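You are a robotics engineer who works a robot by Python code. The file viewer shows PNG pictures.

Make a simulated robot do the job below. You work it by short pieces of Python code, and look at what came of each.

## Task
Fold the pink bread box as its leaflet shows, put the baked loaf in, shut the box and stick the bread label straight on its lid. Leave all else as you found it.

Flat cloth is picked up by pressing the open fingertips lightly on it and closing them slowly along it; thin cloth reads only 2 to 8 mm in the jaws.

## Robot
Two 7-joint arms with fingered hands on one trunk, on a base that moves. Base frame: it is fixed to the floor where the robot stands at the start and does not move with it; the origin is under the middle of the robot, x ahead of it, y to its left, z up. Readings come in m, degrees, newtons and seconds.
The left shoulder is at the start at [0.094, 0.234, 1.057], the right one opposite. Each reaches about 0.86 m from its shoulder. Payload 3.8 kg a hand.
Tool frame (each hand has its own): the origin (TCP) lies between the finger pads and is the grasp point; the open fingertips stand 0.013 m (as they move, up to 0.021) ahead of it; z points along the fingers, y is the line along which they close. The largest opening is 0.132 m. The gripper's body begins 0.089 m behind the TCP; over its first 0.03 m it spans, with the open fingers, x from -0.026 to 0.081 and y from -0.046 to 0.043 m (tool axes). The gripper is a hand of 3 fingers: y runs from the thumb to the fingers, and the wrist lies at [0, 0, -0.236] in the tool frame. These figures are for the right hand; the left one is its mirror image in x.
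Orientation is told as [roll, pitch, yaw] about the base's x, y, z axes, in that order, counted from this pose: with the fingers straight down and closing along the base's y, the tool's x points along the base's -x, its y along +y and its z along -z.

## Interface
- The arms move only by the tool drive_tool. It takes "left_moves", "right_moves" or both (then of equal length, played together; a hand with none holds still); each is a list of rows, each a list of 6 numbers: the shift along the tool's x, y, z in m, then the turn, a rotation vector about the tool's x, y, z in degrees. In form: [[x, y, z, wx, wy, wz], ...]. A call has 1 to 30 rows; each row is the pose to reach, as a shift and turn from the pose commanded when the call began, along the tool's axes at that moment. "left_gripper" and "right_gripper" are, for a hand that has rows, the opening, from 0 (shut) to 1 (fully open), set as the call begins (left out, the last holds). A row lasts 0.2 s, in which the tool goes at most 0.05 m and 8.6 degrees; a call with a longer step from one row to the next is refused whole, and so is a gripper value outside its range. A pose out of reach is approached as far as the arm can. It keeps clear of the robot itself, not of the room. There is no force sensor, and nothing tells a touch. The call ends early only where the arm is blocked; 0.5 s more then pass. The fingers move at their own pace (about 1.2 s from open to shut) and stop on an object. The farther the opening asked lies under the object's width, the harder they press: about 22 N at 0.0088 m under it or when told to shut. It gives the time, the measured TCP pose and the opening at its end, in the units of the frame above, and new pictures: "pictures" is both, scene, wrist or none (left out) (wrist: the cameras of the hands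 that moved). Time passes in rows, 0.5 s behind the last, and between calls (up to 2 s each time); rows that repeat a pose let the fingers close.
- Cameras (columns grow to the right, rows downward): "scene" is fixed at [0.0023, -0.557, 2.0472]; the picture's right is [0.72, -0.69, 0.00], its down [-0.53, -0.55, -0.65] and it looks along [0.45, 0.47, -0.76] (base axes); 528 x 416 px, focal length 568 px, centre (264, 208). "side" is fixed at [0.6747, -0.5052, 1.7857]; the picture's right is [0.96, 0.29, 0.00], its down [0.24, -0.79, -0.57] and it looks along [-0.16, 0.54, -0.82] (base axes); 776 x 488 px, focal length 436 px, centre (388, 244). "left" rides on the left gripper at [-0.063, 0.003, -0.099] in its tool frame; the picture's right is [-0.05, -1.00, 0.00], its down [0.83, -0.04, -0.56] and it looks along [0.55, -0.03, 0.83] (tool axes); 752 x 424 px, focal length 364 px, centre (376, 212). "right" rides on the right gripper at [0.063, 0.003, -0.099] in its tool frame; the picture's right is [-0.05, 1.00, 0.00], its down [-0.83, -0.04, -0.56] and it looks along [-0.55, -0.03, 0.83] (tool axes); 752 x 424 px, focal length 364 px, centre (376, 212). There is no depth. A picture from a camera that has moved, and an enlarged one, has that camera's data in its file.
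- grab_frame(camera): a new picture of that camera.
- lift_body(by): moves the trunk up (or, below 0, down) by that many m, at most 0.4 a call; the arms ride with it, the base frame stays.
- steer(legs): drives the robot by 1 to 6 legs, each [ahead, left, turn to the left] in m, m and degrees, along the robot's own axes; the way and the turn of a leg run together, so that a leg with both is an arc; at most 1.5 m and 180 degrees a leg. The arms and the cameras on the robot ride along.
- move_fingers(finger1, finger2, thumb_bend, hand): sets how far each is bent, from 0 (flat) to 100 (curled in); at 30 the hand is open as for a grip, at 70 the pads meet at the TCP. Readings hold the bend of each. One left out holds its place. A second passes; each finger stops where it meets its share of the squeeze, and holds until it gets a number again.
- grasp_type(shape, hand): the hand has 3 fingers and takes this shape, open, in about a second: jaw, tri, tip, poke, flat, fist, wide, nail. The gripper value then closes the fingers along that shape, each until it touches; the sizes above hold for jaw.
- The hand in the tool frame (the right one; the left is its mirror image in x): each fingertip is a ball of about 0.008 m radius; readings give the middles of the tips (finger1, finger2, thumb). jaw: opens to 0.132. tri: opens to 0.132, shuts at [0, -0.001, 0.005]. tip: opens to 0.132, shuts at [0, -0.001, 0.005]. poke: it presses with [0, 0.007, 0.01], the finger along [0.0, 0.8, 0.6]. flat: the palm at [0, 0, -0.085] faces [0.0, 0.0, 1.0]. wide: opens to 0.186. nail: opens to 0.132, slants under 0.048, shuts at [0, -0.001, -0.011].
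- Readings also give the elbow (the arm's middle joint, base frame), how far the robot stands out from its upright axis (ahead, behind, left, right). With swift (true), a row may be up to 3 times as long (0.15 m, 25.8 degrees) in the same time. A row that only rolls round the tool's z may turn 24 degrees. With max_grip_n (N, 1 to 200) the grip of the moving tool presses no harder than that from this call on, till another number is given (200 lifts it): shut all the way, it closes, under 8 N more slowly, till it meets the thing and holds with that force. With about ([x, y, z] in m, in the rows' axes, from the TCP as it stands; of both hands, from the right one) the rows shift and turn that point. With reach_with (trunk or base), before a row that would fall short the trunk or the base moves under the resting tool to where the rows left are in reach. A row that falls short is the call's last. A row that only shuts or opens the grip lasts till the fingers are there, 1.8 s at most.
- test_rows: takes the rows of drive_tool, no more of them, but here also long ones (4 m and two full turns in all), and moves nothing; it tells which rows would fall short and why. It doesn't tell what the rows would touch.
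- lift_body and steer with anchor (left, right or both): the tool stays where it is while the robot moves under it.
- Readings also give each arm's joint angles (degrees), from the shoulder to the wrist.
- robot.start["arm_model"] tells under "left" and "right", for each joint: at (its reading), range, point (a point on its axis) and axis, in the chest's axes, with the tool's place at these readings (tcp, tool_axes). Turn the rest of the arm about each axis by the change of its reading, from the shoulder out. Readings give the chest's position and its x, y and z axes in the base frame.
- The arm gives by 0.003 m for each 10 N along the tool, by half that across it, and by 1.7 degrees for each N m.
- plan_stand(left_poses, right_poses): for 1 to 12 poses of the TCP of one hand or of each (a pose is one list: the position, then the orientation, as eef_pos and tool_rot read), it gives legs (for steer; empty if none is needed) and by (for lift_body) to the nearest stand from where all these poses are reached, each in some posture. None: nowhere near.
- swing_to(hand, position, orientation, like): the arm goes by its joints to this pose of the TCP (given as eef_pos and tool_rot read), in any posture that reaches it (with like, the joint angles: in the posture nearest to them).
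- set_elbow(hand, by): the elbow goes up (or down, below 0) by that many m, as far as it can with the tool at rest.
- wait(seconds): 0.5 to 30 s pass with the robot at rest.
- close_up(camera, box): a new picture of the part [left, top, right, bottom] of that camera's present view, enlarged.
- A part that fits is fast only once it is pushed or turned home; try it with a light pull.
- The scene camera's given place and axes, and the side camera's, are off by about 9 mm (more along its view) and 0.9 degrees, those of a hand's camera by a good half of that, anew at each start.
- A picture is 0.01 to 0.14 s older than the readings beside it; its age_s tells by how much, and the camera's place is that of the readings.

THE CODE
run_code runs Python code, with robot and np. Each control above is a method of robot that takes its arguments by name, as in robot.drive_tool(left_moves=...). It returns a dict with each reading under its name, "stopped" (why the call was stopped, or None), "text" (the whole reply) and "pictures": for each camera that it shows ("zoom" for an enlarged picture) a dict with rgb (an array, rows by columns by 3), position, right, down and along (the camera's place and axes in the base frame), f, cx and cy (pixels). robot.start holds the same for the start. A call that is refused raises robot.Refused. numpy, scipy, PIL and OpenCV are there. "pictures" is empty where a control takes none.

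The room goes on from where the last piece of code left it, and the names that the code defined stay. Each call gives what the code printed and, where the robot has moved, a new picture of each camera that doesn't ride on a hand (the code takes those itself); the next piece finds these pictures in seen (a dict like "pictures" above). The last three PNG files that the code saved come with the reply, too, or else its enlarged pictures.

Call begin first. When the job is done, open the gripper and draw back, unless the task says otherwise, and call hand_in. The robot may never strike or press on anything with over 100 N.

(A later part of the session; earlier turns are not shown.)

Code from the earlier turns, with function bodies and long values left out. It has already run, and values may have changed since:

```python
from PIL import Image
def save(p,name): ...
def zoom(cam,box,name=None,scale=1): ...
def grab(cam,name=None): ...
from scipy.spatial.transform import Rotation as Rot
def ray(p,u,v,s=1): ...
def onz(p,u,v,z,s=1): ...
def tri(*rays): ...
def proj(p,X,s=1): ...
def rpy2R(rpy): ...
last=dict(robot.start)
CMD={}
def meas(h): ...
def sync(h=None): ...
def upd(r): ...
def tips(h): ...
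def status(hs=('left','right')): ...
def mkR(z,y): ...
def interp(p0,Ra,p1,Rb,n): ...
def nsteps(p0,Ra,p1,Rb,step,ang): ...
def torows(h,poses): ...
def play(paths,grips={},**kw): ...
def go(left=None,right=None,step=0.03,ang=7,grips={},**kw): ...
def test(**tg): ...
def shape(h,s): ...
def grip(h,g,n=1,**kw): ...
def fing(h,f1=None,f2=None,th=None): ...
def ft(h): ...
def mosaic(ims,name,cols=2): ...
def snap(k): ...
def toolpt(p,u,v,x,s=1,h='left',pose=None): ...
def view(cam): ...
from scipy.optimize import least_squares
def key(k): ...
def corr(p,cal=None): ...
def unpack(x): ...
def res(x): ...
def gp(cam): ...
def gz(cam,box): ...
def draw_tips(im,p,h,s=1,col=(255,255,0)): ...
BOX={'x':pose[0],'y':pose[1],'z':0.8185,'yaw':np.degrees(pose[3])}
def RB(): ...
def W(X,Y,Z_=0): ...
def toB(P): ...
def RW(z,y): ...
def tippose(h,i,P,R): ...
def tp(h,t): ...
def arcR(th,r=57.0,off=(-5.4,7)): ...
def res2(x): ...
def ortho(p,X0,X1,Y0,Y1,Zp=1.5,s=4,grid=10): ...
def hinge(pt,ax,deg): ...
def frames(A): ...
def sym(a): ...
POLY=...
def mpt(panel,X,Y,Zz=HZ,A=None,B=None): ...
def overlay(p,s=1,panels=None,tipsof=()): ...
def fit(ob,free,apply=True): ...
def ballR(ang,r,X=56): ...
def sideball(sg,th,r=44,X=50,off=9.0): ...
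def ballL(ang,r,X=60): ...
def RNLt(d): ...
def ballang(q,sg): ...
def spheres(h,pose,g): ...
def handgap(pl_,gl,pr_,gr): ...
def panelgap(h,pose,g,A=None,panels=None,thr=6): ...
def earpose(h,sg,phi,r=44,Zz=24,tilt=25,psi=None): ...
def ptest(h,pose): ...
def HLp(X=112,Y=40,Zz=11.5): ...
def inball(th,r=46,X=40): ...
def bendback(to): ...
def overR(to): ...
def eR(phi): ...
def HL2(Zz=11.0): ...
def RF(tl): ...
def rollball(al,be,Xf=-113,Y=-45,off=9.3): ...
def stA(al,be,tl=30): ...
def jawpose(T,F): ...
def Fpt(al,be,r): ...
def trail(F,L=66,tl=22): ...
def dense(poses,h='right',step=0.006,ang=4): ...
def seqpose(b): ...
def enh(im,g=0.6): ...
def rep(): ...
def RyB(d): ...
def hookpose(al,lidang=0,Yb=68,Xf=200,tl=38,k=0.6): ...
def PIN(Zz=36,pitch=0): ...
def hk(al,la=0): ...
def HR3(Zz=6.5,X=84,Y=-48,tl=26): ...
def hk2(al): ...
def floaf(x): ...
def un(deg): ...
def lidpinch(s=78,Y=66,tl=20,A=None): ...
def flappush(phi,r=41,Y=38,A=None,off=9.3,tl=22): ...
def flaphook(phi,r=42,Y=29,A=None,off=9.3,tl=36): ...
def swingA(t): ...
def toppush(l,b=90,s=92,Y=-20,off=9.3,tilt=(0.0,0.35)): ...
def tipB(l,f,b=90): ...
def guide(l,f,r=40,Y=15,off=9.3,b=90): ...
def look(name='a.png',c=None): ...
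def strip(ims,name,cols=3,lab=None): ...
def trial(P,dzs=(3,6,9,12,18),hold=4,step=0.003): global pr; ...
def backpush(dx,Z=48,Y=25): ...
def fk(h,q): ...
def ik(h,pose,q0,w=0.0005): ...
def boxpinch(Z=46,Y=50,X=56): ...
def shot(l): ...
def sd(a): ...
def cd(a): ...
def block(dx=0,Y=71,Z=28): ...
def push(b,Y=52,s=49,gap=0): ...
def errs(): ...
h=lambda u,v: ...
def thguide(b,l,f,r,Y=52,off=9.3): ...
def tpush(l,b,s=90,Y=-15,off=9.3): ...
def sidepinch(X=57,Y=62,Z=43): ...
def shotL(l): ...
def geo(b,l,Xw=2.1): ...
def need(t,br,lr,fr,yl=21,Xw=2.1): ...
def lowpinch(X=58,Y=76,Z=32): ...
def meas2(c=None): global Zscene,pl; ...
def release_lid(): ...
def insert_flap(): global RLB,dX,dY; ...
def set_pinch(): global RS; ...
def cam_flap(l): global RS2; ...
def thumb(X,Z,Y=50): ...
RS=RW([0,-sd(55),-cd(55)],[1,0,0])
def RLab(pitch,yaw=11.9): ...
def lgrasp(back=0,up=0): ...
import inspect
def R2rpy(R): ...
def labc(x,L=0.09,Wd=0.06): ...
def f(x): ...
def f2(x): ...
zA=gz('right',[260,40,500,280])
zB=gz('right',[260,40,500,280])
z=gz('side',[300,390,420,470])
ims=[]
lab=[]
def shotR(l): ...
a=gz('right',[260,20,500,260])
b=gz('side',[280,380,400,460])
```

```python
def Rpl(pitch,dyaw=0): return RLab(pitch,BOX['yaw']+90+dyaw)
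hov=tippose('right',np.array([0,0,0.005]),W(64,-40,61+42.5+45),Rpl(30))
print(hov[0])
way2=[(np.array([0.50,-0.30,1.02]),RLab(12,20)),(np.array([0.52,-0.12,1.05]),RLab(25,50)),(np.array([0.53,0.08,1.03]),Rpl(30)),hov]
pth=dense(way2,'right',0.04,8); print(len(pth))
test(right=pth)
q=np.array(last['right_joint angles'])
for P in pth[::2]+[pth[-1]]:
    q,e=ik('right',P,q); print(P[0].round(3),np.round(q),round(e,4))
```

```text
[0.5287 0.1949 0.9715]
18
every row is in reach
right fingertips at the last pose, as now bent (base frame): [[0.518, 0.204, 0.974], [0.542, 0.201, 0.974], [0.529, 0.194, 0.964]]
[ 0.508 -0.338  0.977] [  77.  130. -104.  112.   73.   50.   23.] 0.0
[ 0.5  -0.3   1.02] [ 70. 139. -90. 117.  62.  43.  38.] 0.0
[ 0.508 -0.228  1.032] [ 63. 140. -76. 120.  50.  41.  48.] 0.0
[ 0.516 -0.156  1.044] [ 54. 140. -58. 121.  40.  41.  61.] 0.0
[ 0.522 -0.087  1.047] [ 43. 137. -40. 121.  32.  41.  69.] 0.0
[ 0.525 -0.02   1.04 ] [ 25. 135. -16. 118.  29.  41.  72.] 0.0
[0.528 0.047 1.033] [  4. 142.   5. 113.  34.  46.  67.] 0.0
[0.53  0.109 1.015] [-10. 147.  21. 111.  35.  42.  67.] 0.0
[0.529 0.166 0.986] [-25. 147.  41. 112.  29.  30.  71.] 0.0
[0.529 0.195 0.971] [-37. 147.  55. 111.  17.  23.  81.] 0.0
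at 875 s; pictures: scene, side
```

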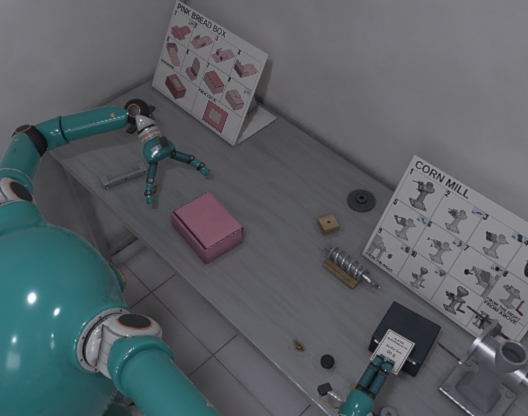

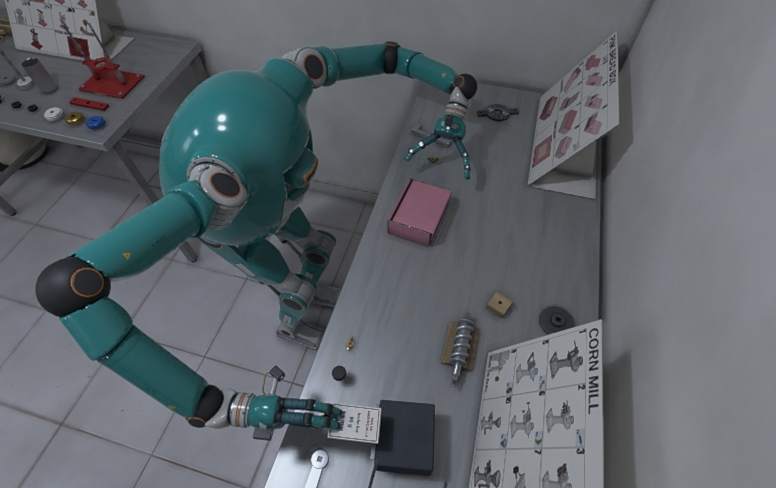

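```python
Pa=(np.array([0.52,-0.17,1.08]),RLab(22,40))
q=np.array(last['right_joint angles'])
for P in dense([way2[0],Pa],'right',0.04,8): q,e=ik('right',P,q)
qa=q; print(np.round(qa),e)
Pb=(np.array([0.52,-0.10,1.10]),RLab(35,55))
qb,e=ik('right',Pb,np.array([104,120,-70,114,145,-60,-50.])); print(np.round(qb),e)
for t in np.linspace(0,1,9):
    p,R_,pts=fk('right',qa+(qb-qa)*t); print(round(t,2),p.round(3),'tip',(p+R_[:,2]*0.083).round(3),'y',R_[:,1].round(2),'elbow',pts[3].round(2))
q=qb
for P in interp(*Pb,*hov,8): q,e=ik('right',P,q); print(np.round(q),round(e,4))
```

```text
[ 54. 145. -57. 120.  42.  42.  66.] 4.443595353581427e-06
[106. 123. -69. 116. 149. -51. -46.] 2.3664145414384654e-06
0.0 [ 0.52 -0.17  1.08] tip [ 0.579 -0.121  1.049] y [0.29 0.24 0.93] elbow [ 0.09 -0.26  1.31]
0.12 [ 0.561 -0.206  1.113] tip [ 0.632 -0.169  1.092] y [0.16 0.23 0.96] elbow [ 0.09 -0.27  1.29]
0.25 [ 0.585 -0.242  1.131] tip [ 0.663 -0.22   1.114] y [0.13 0.24 0.96] elbow [ 0.08 -0.29  1.28]
0.38 [ 0.598 -0.268  1.13 ] tip [ 0.678 -0.256  1.112] y [0.18 0.24 0.95] elbow [ 0.08 -0.3   1.26]
0.5 [ 0.601 -0.275  1.116] tip [ 0.68  -0.267  1.091] y [0.28 0.24 0.93] elbow [ 0.08 -0.31  1.25]
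0.62 [ 0.597 -0.257  1.097] tip [ 0.672 -0.246  1.062] y [0.38 0.25 0.89] elbow [ 0.09 -0.32  1.23]
0.75 [ 0.585 -0.217  1.083] tip [ 0.651 -0.194  1.039] y [0.45 0.3  0.84] elbow [ 0.1  -0.33  1.22]
0.88 [ 0.56  -0.161  1.083] tip [ 0.615 -0.122  1.034] y [0.44 0.39 0.81] elbow [ 0.11 -0.33  1.21]
1.0 [ 0.52 -0.1   1.1 ] tip [ 0.559 -0.044  1.052] y [0.33 0.47 0.82] elbow [ 0.12 -0.34  1.2 ]
[106. 120. -70. 120. 148. -47. -46.] 0.0
[105. 115. -70. 123. 146. -43. -45.] 0.0
[104. 110. -71. 125. 144. -39. -44.] 0.0
[104. 104. -71. 126. 140. -36. -42.] 0.0
[104.  98. -73. 126. 136. -33. -40.] 0.0
[104.  91. -75. 125. 132. -30. -39.] 0.0
[105.  84. -76. 123. 129. -28. -38.] 0.0
[105.  76. -78. 120. 127. -26. -39.] 0.0
at 875 s; pictures: none, as the robot has not moved
```

```python
print(onz(gp('side'),488,350,0.82))
play({'right':dense([way2[0],Pa],'right',0.015,4)}); status(['right'])
r=upd(robot.swing_to(hand='right',position=[float(x) for x in Pb[0]],orientation=R2rpy(Pb[1]),like=[float(x) for x in qb])); CMD['right']=Pb
status()
a=gp('right'); save(a,'a.png')
```

```text
[ 0.7749 -0.0898  0.82  ]
right [ 0.5199 -0.1684  1.0814] [68.1, 0.3, -49.9] err mm [-0.1  1.6  1.4] deg 0.3 gap 0.0003 [71.0, 71.0, 71.0] q [59.3, 143.3, -59.2, 120.3, 36.4, 39.8, 70.7]
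Traceback (most recent call last):
  File "code191", line 3, in <module>
    r=upd(robot.swing_to(hand='right',position=[float(x) for x in Pb[0]],orientation=R2rpy(Pb[1]),like=[float(x) for x in qb])); CMD['right']=Pb
          ~~~~~~~~~~~~~~^^^^^^^^^^^^^^^^^^^^^^^^^^^^^^^^^^^^^^^^^^^^^^^^^^^^^^^^^^^^^^^^^^^^^^^^^^^^^^^^^^^^^^^^^^^^^^^^^^^^^^
Refused: it found no way there; nothing moved
at 878 s; pictures: scene, side
```

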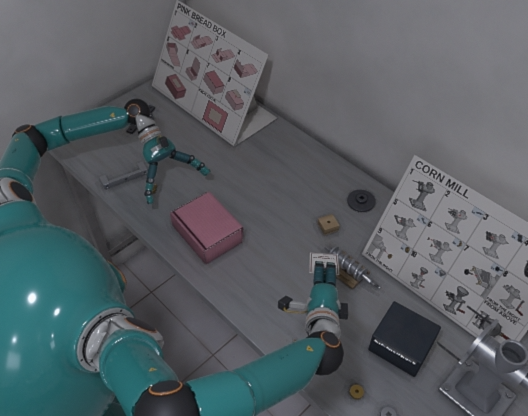

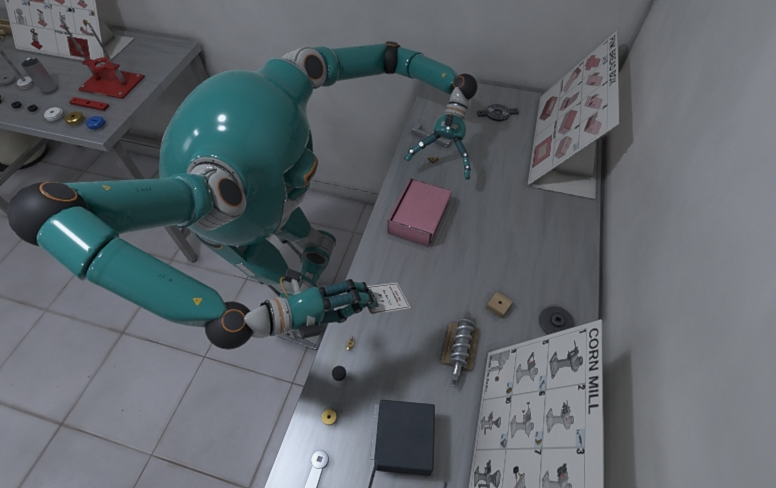

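```python
qa=np.array(last['right_joint angles'])
q1=np.array([80,133,-63,118,85,25,20.]); q2=np.array([80,133,-63,118,85,-25,20.])
def jpath(qs,n=6):
    out=[]
    for a,b in zip(qs[:-1],qs[1:]):
        for t in np.linspace(0,1,n+1)[1:]: out.append(a+(b-a)*t)
    return out
for q in jpath([qa,q1,q2,qb],3):
    p,R_,pts=fk('right',q); print(np.round(q),p.round(3),'tip',(p+R_[:,2]*0.083).round(3),'y',R_[:,1].round(2))
```

```text
[ 66. 140. -60. 120.  53.  35.  54.] [ 0.554 -0.179  1.137] tip [ 0.623 -0.134  1.125] y [0.07 0.17 0.98]
[ 73. 136. -62. 119.  69.  30.  37.] [ 0.58  -0.195  1.184] tip [ 0.654 -0.157  1.186] y [-0.1   0.14  0.99]
[ 80. 133. -63. 118.  85.  25.  20.] [ 0.6   -0.211  1.219] tip [ 0.676 -0.182  1.231] y [-0.2   0.12  0.97]
[ 80. 133. -63. 118.  85.   8.  20.] [ 0.611 -0.244  1.16 ] tip [ 0.691 -0.226  1.151] y [0.06 0.2  0.98]
[ 80. 133. -63. 118.  85.  -8.  20.] [ 0.602 -0.281  1.103] tip [ 0.68  -0.276  1.074] y [0.33 0.24 0.91]
[ 80. 133. -63. 118.  85. -25.  20.] [ 0.576 -0.32   1.053] tip [ 0.644 -0.328  1.007] y [0.57 0.24 0.79]
[ 89. 130. -65. 117. 106. -34.  -2.] [ 0.57  -0.265  1.046] tip [ 0.632 -0.258  0.992] y [0.61 0.29 0.74]
[ 97. 126. -67. 117. 128. -43. -24.] [ 0.554 -0.186  1.058] tip [ 0.607 -0.156  1.002] y [0.54 0.39 0.74]
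[106. 123. -69. 116. 149. -51. -46.] [ 0.52 -0.1   1.1 ] tip [ 0.559 -0.044  1.052] y [0.33 0.47 0.82]
at 878 s; pictures: none, as the robot has not moved
```

```python
Pc=(np.array([0.53,-0.04,1.06]),RLab(28,62))
play({'right':dense([Pc],'right',0.015,4)}); status(['right']); print(last['right_elbow'])
r=upd(robot.set_elbow(hand='right',by=-0.12)); status(['right']); print(last['right_elbow'])
test(right=dense([way2[2],hov],'right',0.02,5))
```

```text
right [ 0.5297 -0.0404  1.0611] [62.1, 0.0, -28.3] err mm [-0.3 -0.4  1.1] deg 0.3 gap 0.0003 [71.0, 71.0, 71.0] q [37.8, 133.4, -24.8, 118.7, 21.1, 39.4, 82.8]
[0.1605, -0.2857, 1.2839]
right [ 0.5299 -0.0402  1.0615] [62.2, -0.1, -28.0] err mm [-0.1 -0.2  1.5] deg 0.2 gap 0.0003 [71.0, 71.0, 71.0] q [138.8, 117.7, -108.9, 121.5, -31.1, 41.0, 125.3]
[0.1557, -0.3437, 1.1719]
every row is in reach
right fingertips at the last pose, as now bent (base frame): [[0.518, 0.203, 0.973], [0.541, 0.201, 0.974], [0.529, 0.194, 0.964]]
at 884 s; pictures: scene, side
```

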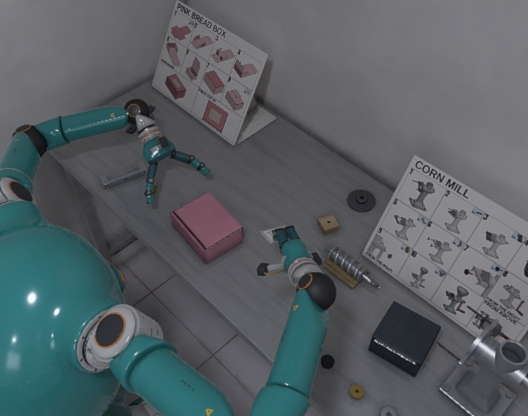

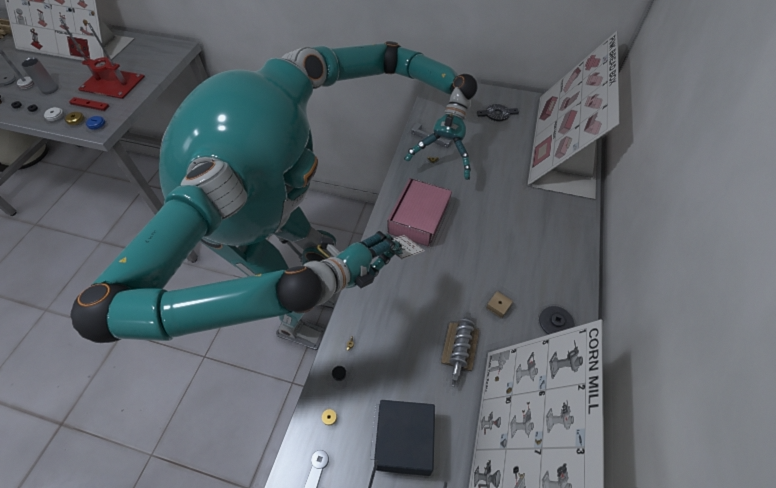

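```python
go(left=(W(64,125,110),RS),step=0.01)
shape('left','jaw'); grip('left',0.0,4,max_grip_n=5); status(['left']); print(last['left_fingertips'])
pl=gp('left'); Image.fromarray(np.asarray(enh(pl['rgb'])).astype(np.uint8)).resize((1504,848),Image.LANCZOS).save('a.png')
```

```text
left [0.5485 0.3643 0.9302] [0.3, -54.9, -97.3] err mm [-0.3  1.3 -0.3] deg 0.4 gap 0.0 [72.0, 72.0, 70.0] q [62.6, 69.6, -24.1, 98.8, -55.6, 76.2, -152.0]
[[-0.012, 0.0021, 0.005], [0.0118, 0.0029, 0.0053], [-0.0005, -0.0065, 0.0027]]
at 892 s; pictures: scene, side, a.png
```

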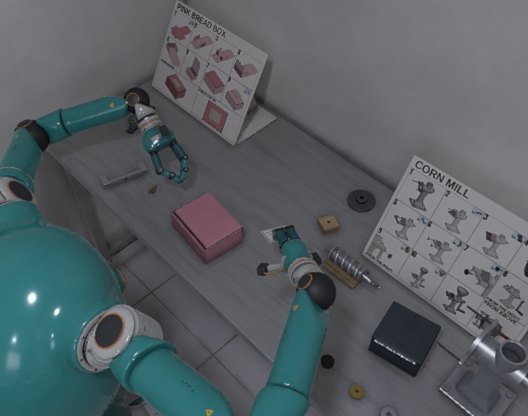

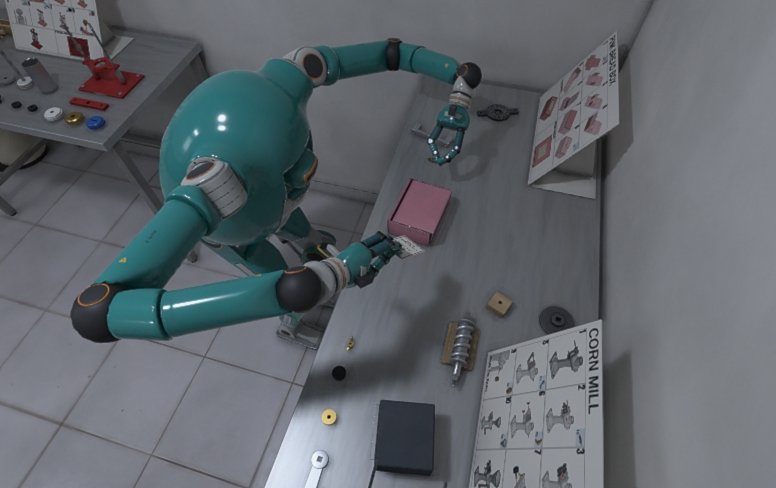

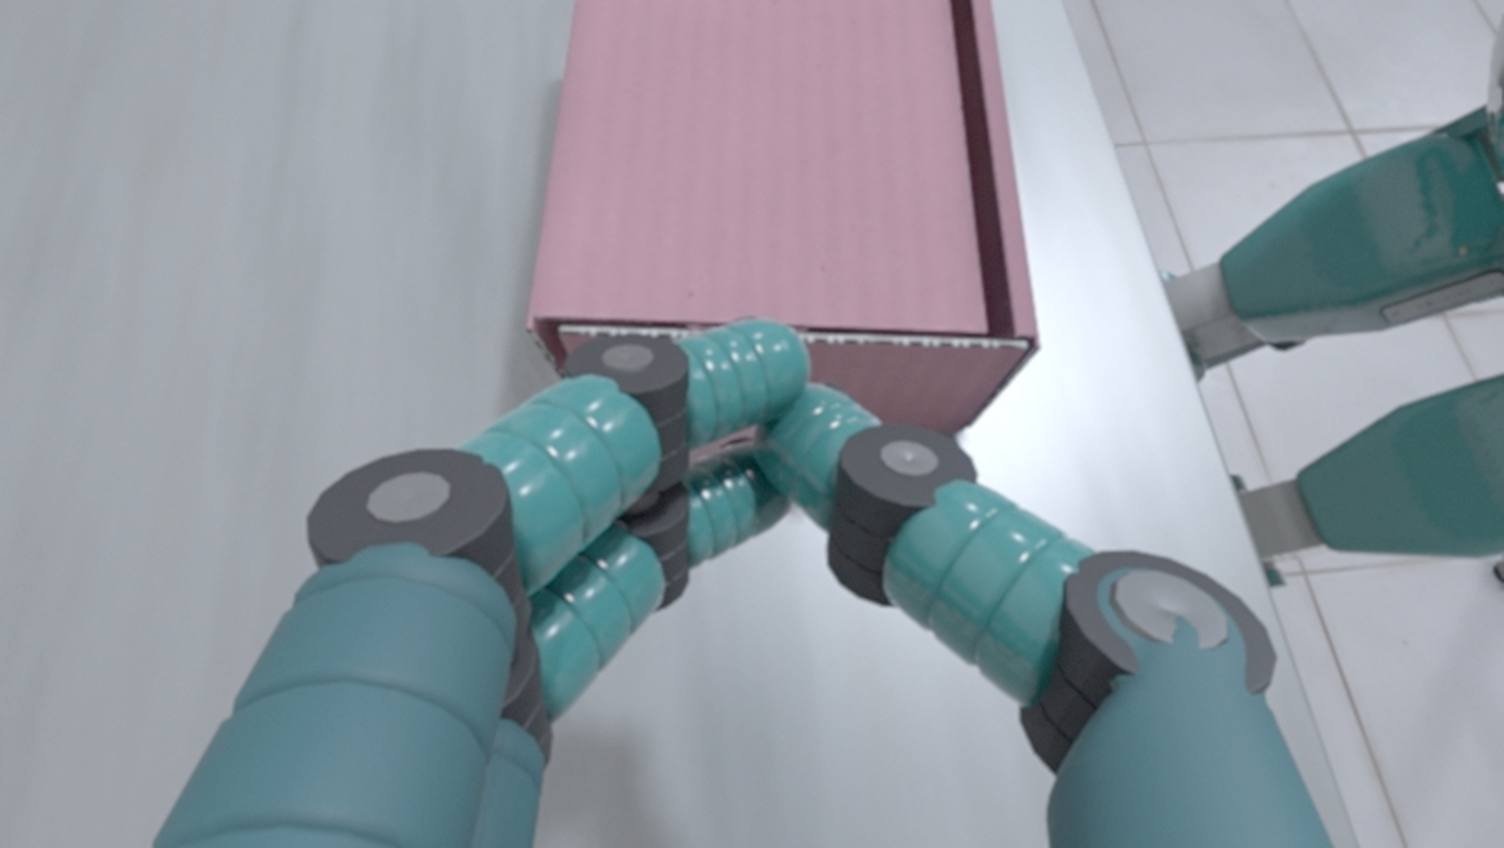

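```python
r=upd(robot.move_fingers(finger1=30,finger2=70,thumb_bend=30,hand='left')); print(last['left_fingertips'],last['left_bend'])
go(left=(W(64,50,125),RS),step=0.01); status(['left'])
pl=gp('left'); Image.fromarray(np.asarray(enh(pl['rgb'])).astype(np.uint8)).resize((1504,848),Image.LANCZOS).save('a.png')
Image.fromarray(overlay(pl,2,panels=('lid',))).save('b.png'); print(POLY['lid'],POLY.keys())
```

```text
[[-0.0115, 0.0144, 0.0078], [0.0114, 0.0077, 0.0043], [-0.0001, -0.0233, 0.007]] [64.0, 70.0, 65.0]
left [0.5407 0.2896 0.9461] [0.2, -54.9, -97.3] err mm [0.8 1.1 0.6] deg 0.5 gap 0.0843 [47.0, 70.0, 52.0] q [69.4, 63.9, -28.7, 104.8, -61.9, 70.8, -140.2]
[(174, 77.5), (286, 77.5), (286, -77.5), (174, -77.5)] dict_keys(['base', 'front', 'strip', 'roll', 'back', 'lid', 'tuck', 'sL', 'eL', 'sR', 'eR'])
at 895 s; pictures: scene, side, a.png, b.png
```

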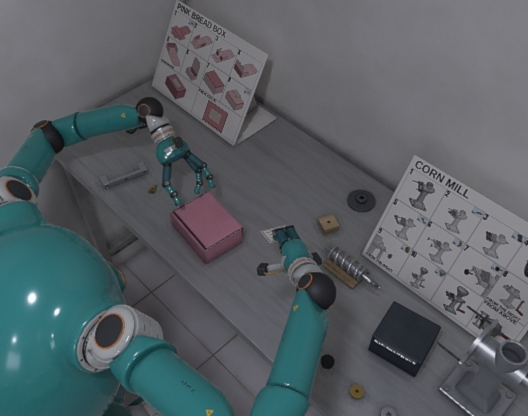

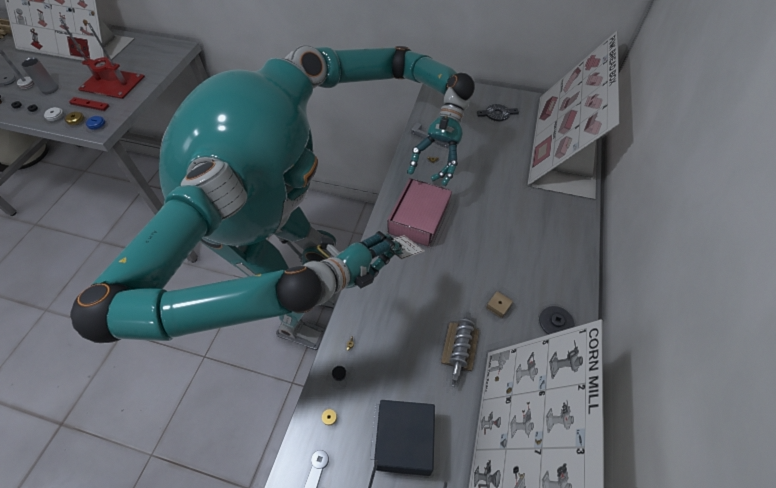

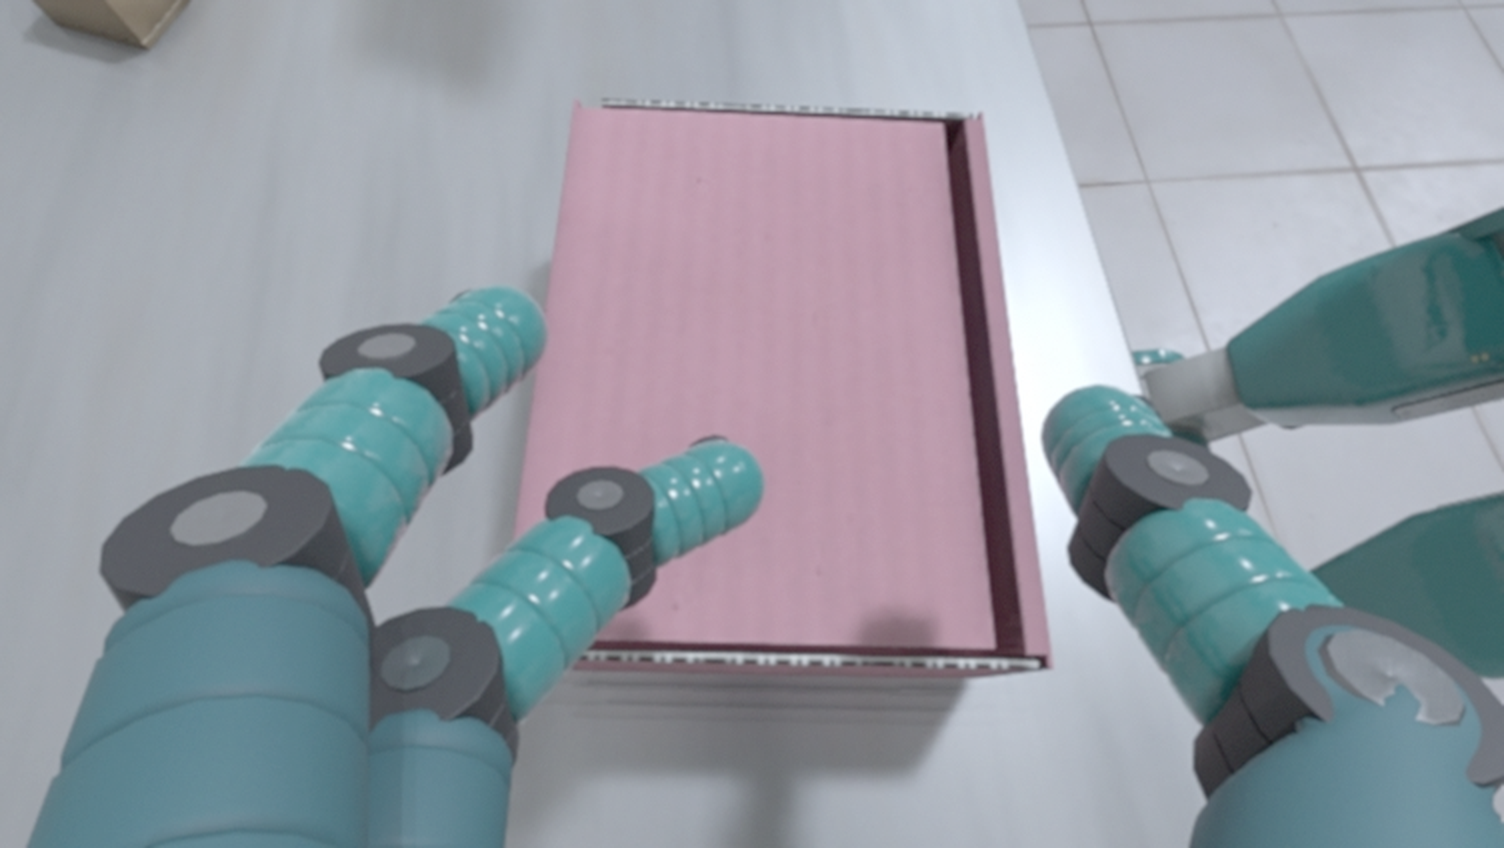

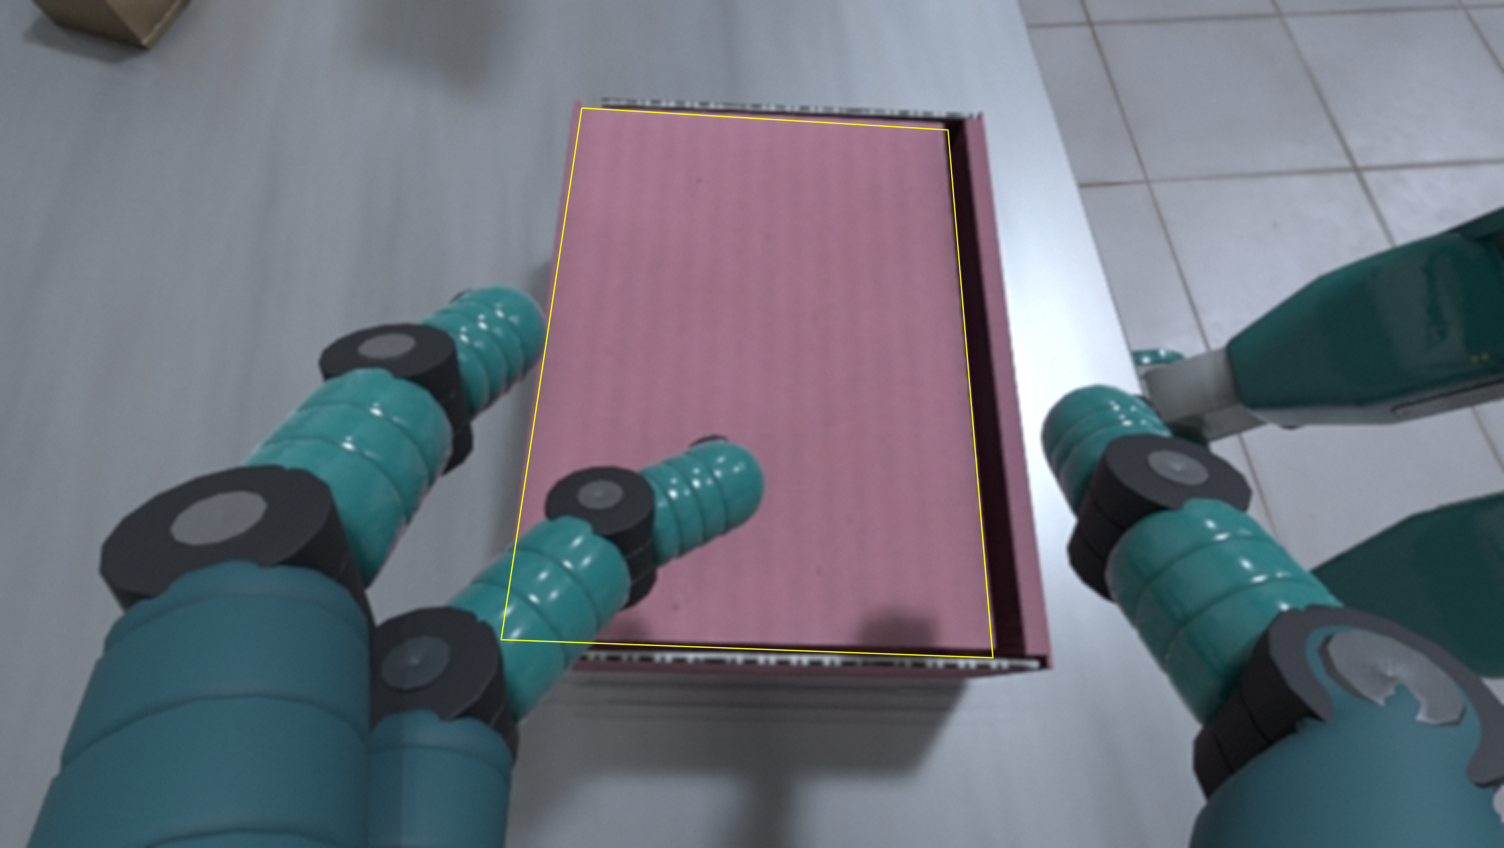

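```python
print(toB(mpt('lid',174,0)),toB(mpt('lid',286,0)))
zt=0.8205+0.061
pts={'ff':(945,124),'fn':(996,650),'bf':(579,107),'b1':(556,255),'b2':(523,480),'n1':(620,641),'wf':(984,114),'wn':(1053,667)}
for k,(u,v) in pts.items(): print(k,toB(onz(pl,u/2,v/2,zt)).round(1))
go(left=(W(64,85,125),RS),step=0.01)
play({'right':dense([way2[2],hov],'right',0.012,4)}); status()
pl=gp('left'); Image.fromarray(np.asarray(enh(pl['rgb'])).astype(np.uint8)).resize((1504,848),Image.LANCZOS).save('a.png')
a=gp('right'); save(a,'b.png')
```

```text
[120.8092   0.      59.9645] [ 8.8147 -0.     58.8613]
ff [ 10.4 -77.7  61. ]
fn [ 8.7 75.9 61. ]
bf [121.4 -76.9  61. ]
b1 [121.5 -24.2  61. ]
b2 [121.1  40.3  61. ]
n1 [94.1 76.9 61. ]
wf [ -2.  -82.5  61. ]
wn [-4.1 79.2 61. ]
left [0.5432 0.3252 0.9458] [0.3, -55.0, -97.2] err mm [-0.8  1.9  0.3] deg 0.3 gap 0.139 [30.0, 70.0, 26.0] q [67.3, 67.5, -26.8, 102.5, -57.9, 73.1, -145.2]
right [0.5266 0.1932 0.9697] [60.0, 0.2, -7.1] err mm [-2.1 -1.7 -1.8] deg 0.4 gap 0.0003 [71.0, 71.0, 71.0] q [130.9, 75.7, -110.8, 120.5, -13.0, 16.9, 105.5]
at 901 s; pictures: scene, side, a.png, b.png
```

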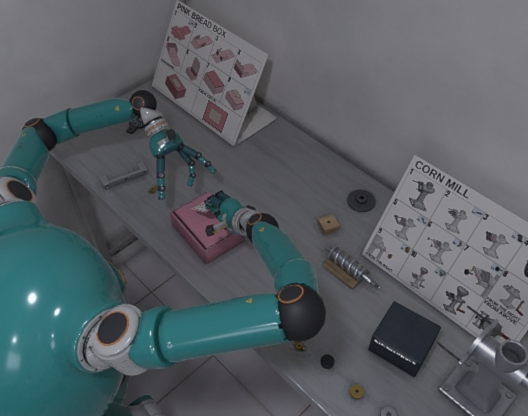

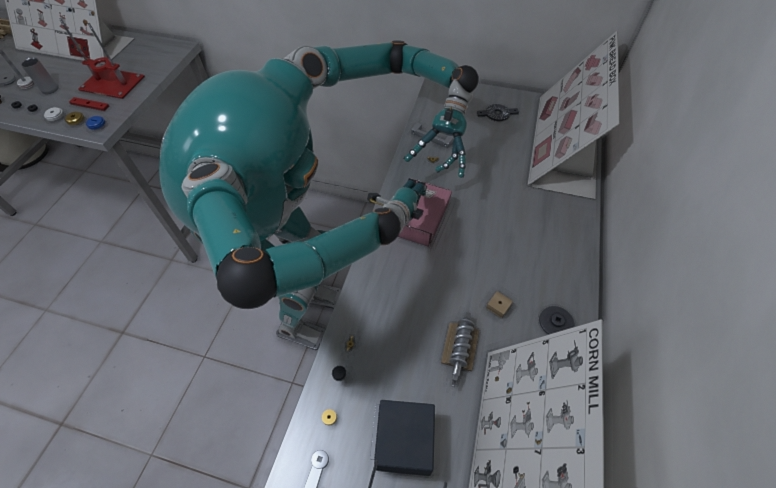

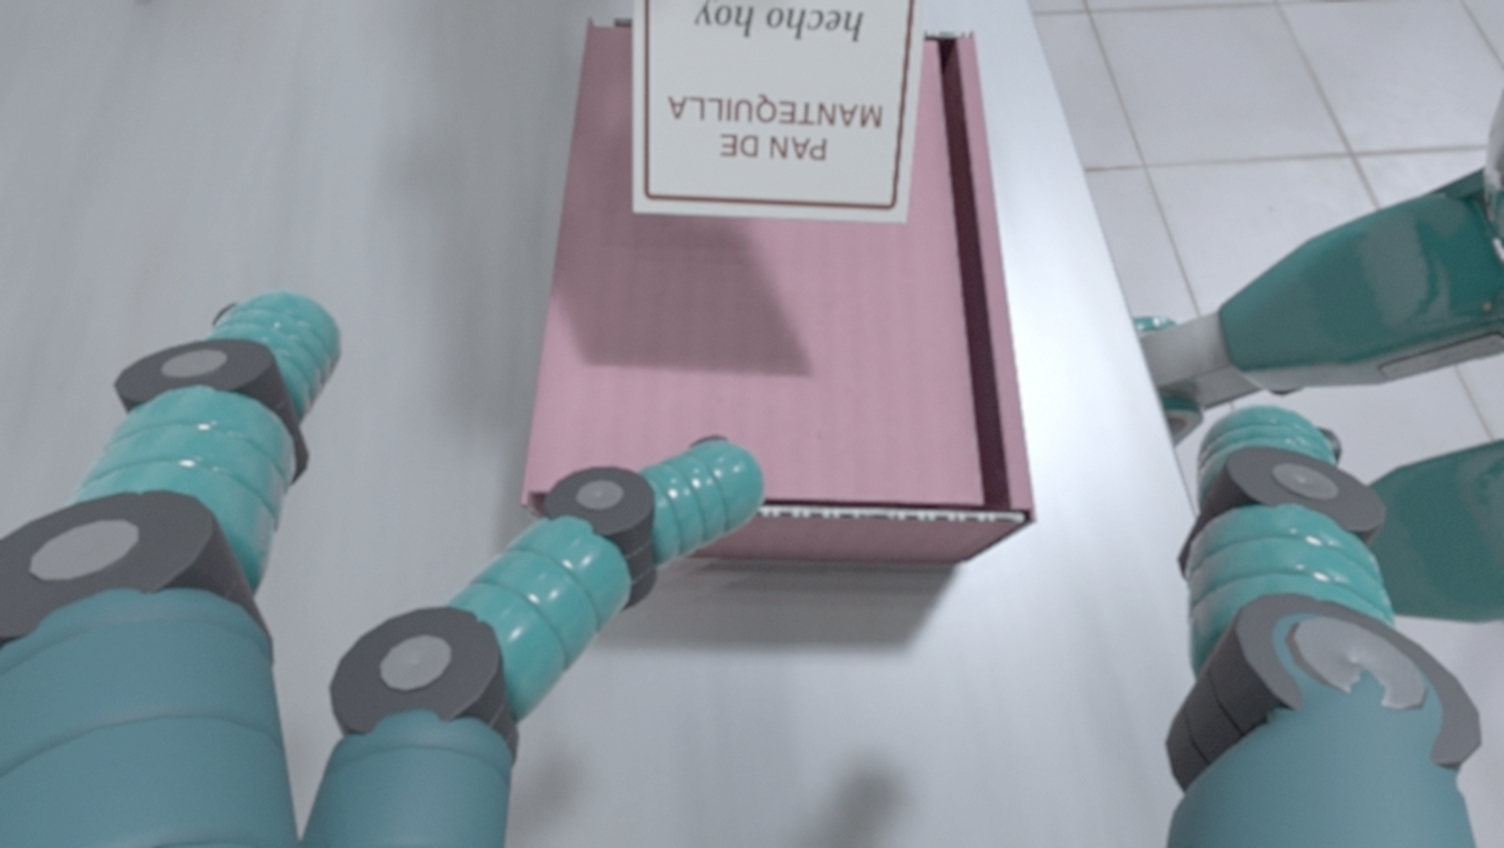

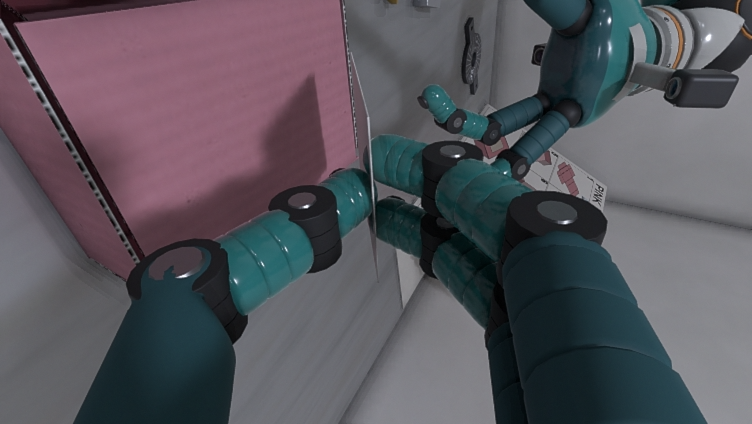

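```python
prr=a
BOX['yaw']+=0.35; BOX['x']+=0.0004; BOX['y']-=0.0005
for k,(u,v) in {'ff':(938,42),'fn':(983,505),'bf':(589,27),'bn':(524,492)}.items(): print(k,toB(onz(pl,u/2,v/2,zt)).round(1))
LC={'BL':np.array([30,0,-12.]),'BR':np.array([-30,0,-12.]),'TL':np.array([30,0,78.]),'TR':np.array([-30,0,78.])}
def labW(x,pose,k):
    p,R_=pose; q=LC[k] if isinstance(k,str) else np.array(k)
    return p+R_@((np.array([x[0],x[1],4.5+x[2]])+Rot.from_rotvec(np.radians(x[3:6])).as_matrix()@q)/1000)
def labfit(obs,x0=None,pose=None,w=0.05):
    pose=pose or meas('right'); x0=np.zeros(6) if x0 is None else np.array(x0)
    def f(x):
        out=[]
        for p,k,uv in obs:
            if isinstance(k,str):
                P=labW(x,pose,k); out+=list((proj(p,P)-np.array(uv))*((P-p['position'])@p['along'])/p['f']*1000)
            else:
                P,Q=labW(x,pose,k[0]),labW(x,pose,k[1]); c,d=ray(p,*uv); n=np.cross(d,Q-P); out.append((P-c)@n/np.linalg.norm(n)*1000)
        return np.r_[out,(x-x0)*w]
    s=least_squares(f,x0); print('x',s.x.round(1),'res',s.fun[:-6].round(1))
    for k in LC: print(k,toB(labW(s.x,pose,k)).round(1))
    return s.x
hh=lambda u,v:(u/2,v/2)
XL=labfit([(pl,'TL',hh(905,222)),(pl,'TR',hh(633,211)),(pl,('TL','BL'),hh(925,2)),(pl,('TR','BR'),hh(634,2)),(prr,'TL',(352,53)),(prr,'BL',(367,119)),(prr,'BR',(378,282))])
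```

```text
ff [  8.9 -79.2  61. ]
fn [ 8.2 75.1 61. ]
bf [121.3 -78.1  61. ]
bn [120.2  76.   61. ]
x [-1.6 -0.9  1.9  6.2  0.  -1. ] res [-0.1  0.8  0.5  0.1  0.4  0.6  0.2  0.5 -0.1  0.2  0.3  0.9]
BL [ 33.  -50.7 152. ]
BR [ 93.  -50.8 152.6]
TL [33.6 21.9 98.9]
TR [93.6 21.8 99.5]
at 901 s; pictures: none, as the robot has not moved
```

```python
def edgetool(x): return (np.array([x[0],x[1],4.5+x[2]])+Rot.from_rotvec(np.radians(x[3:6])).as_matrix()@np.array([0,0,78.]))/1000
def place(X,Y,Z,pitch=26,dyaw=0,roll=0):
    R_=Rpl(pitch,dyaw)@Rot.from_euler('z',roll,degrees=True).as_matrix()
    return tippose('right',edgetool(XL),W(X,Y,Z),R_)
FT=np.array([0.0114,0.0077,0.0043])
def lfing(X,Y,Z): return tippose('left',FT,W(X,Y,Z),RS)
play({'right':dense([place(65,44,85,roll=0.6),place(65,44,71,roll=0.6)],'right',0.004,2)})
go(left=lfing(65,70,100),step=0.006); status()
pl=gp('left'); Image.fromarray(np.asarray(enh(pl['rgb'])).astype(np.uint8)).resize((1504,848),Image.LANCZOS).save('a.png')
prr=gp('right'); Image.fromarray(np.asarray(enh(prr['rgb'])).astype(np.uint8)).resize((1504,848),Image.LANCZOS).save('b.png')
for k in LC: print(k,toB(labW(XL,meas('right'),k)).round(1),(2*proj(pl,labW(XL,meas('right'),k))).round(),(2*proj(prr,labW(XL,meas('right'),k))).round())
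```

```text
left [0.5342 0.3071 0.9306] [0.2, -54.9, -97.3] err mm [-1.1  1.  -1.7] deg 0.5 gap 0.1394 [30.0, 70.0, 19.0] q [66.2, 66.3, -28.1, 105.5, -60.4, 70.1, -143.4]
right [0.5314 0.2117 0.9362] [63.9, 0.7, -6.8] err mm [ 0.6  0.1 -0.4] deg 0.2 gap 0.0003 [71.0, 71.0, 71.0] q [117.2, 72.6, -101.7, 118.5, -10.7, 13.6, 97.7]
BL [ 35.7 -32.1 118.4] [891. -42.] [745. 241.]
BR [ 95.7 -32.  118.6] [586. -59.] [767. 566.]
TL [35.6 44.  70.4] [859. 407.] [712. 109.]
TR [95.6 44.1 70.5] [586. 397.] [731. 337.]
at 905 s; pictures: scene, side, a.png, b.png
```

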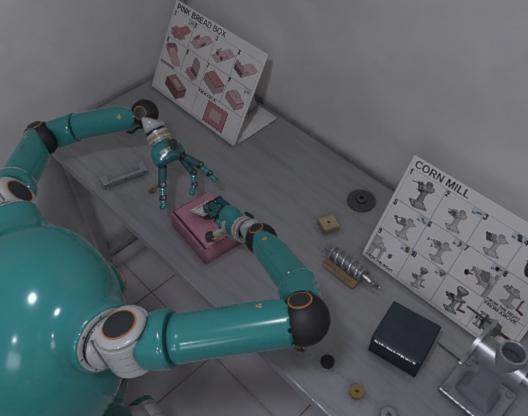

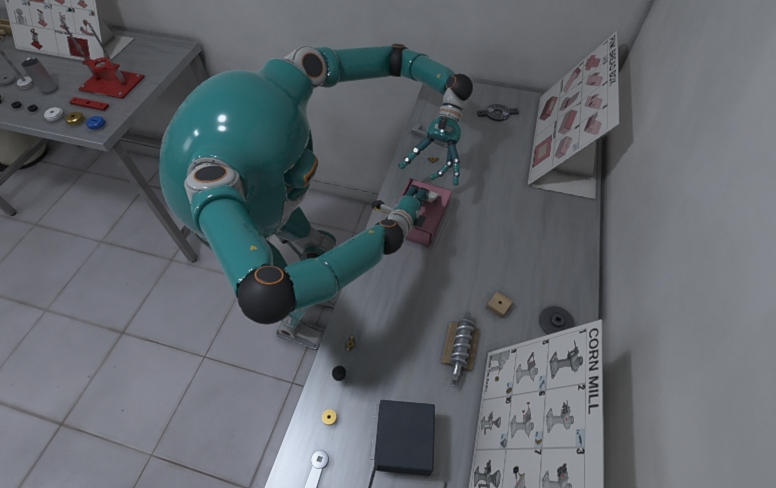

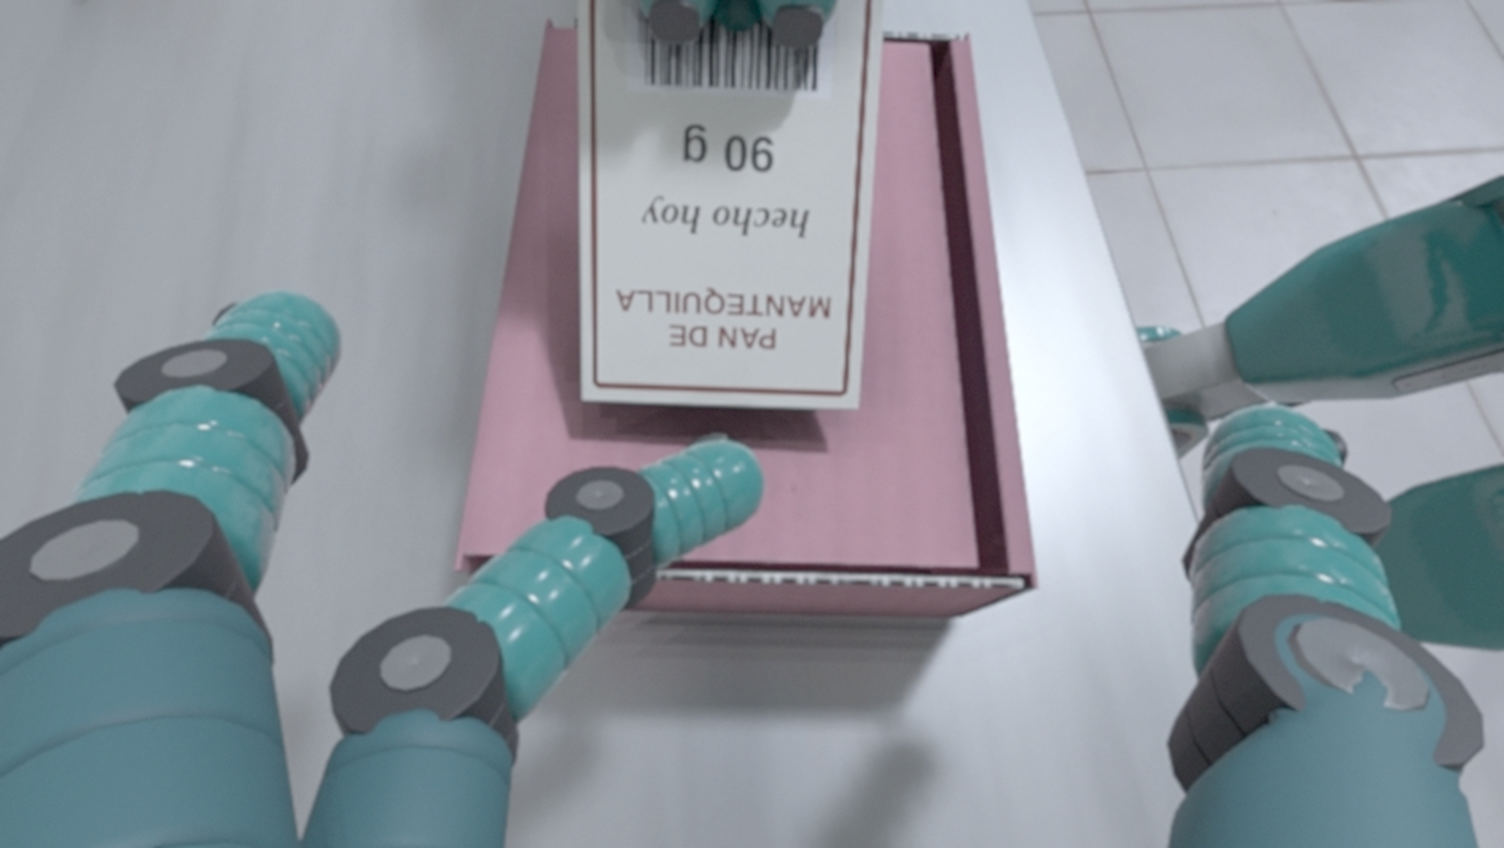

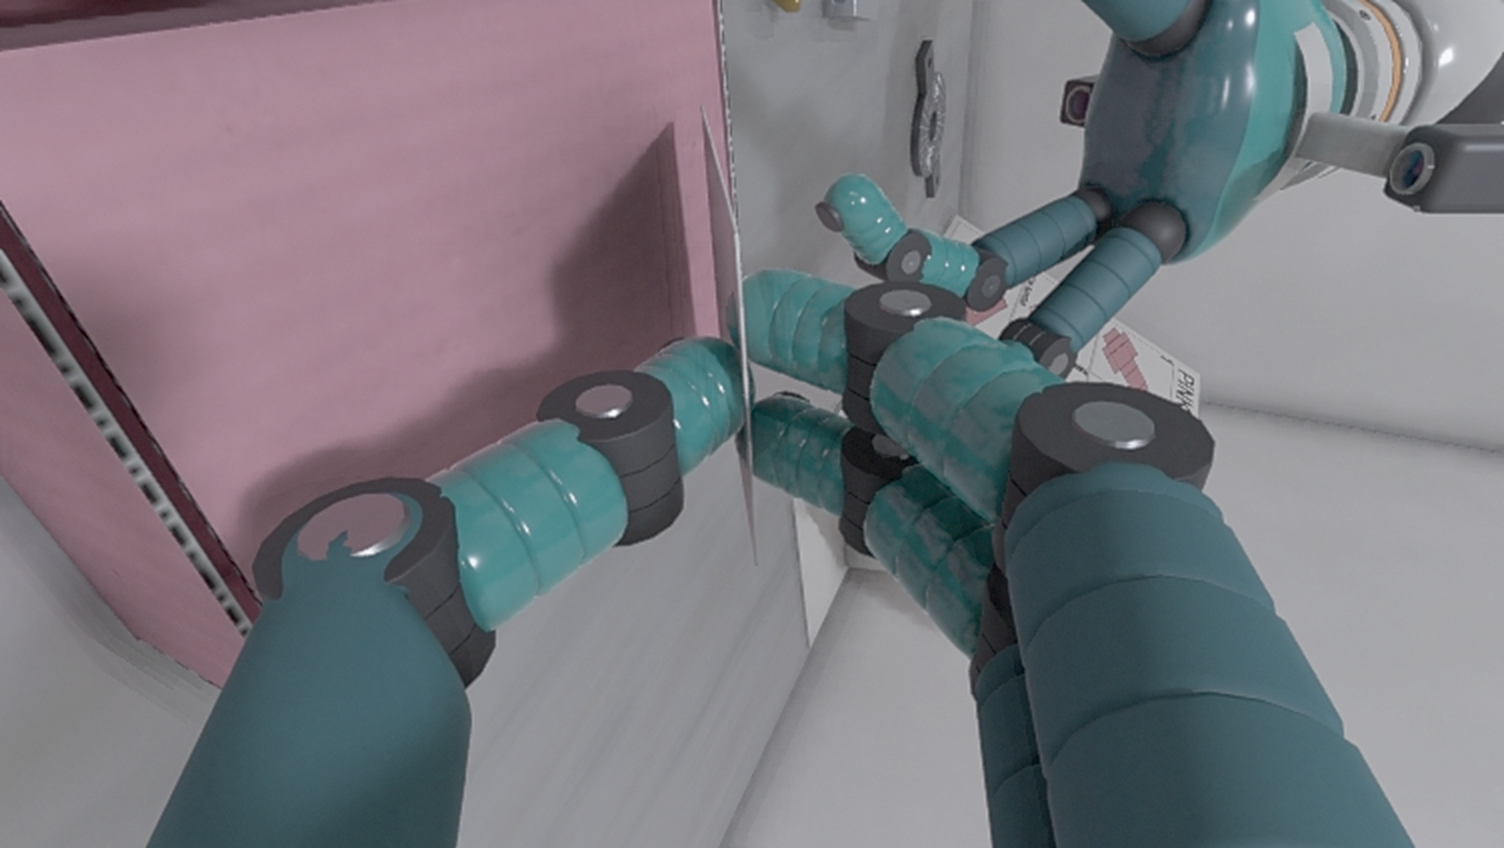

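```python
for k,(u,v) in {'ff':(930,43),'fn':(977,569),'bf':(548,29),'bn':(462,555)}.items(): print(k,toB(onz(pl,u/2,v/2,zt)).round(1))
XL2=labfit([(pl,'TL',hh(858,409)),(pl,'TR',hh(581,401)),(pl,('TL','BL'),hh(884,2)),(pl,('TR','BR'),hh(578,2)),(prr,'TL',hh(702,106)),(prr,'BL',hh(737,238)),(prr,'BR',hh(756,566))],XL)
play({'right':dense([place(65,44,65,roll=0.6)],'right',0.002,2)}); status(['right'])
def two(n1='a.png',n2='b.png'):
    global pl,prr,zl2,zr2
    zl2=gz('left',[220,140,540,320]); save({'rgb':enh(zl2['rgb'])},n1)
    zr2=gz('right',[260,20,460,200]); save({'rgb':enh(zr2['rgb'])},n2)
two()
```

```text
ff [  9.8 -77.5  61. ]
fn [ 9.2 77.  61. ]
bf [121.4 -75.1  61. ]
bn [119.9  77.8  61. ]
x [-2.4 -2.3  2.9  6.6  0.3 -0.8] res [-0.4  0.3  1.3  0.1 -0.2  1.1  0.4  1.  -0.2  0.9  0.5 -0.3]
BL [ 36.5 -31.9 116.9]
BR [ 96.5 -31.5 116.7]
TL [35.9 43.8 68.2]
TR [95.9 44.2 68. ]
right [0.5309 0.2107 0.9308] [63.9, 0.6, -6.9] err mm [ 0.1 -0.9  0.2] deg 0.2 gap 0.0003 [71.0, 71.0, 71.0] q [115.9, 72.3, -101.2, 118.3, -10.8, 13.3, 96.9]
at 906 s; pictures: scene, side, a.png, b.png
```

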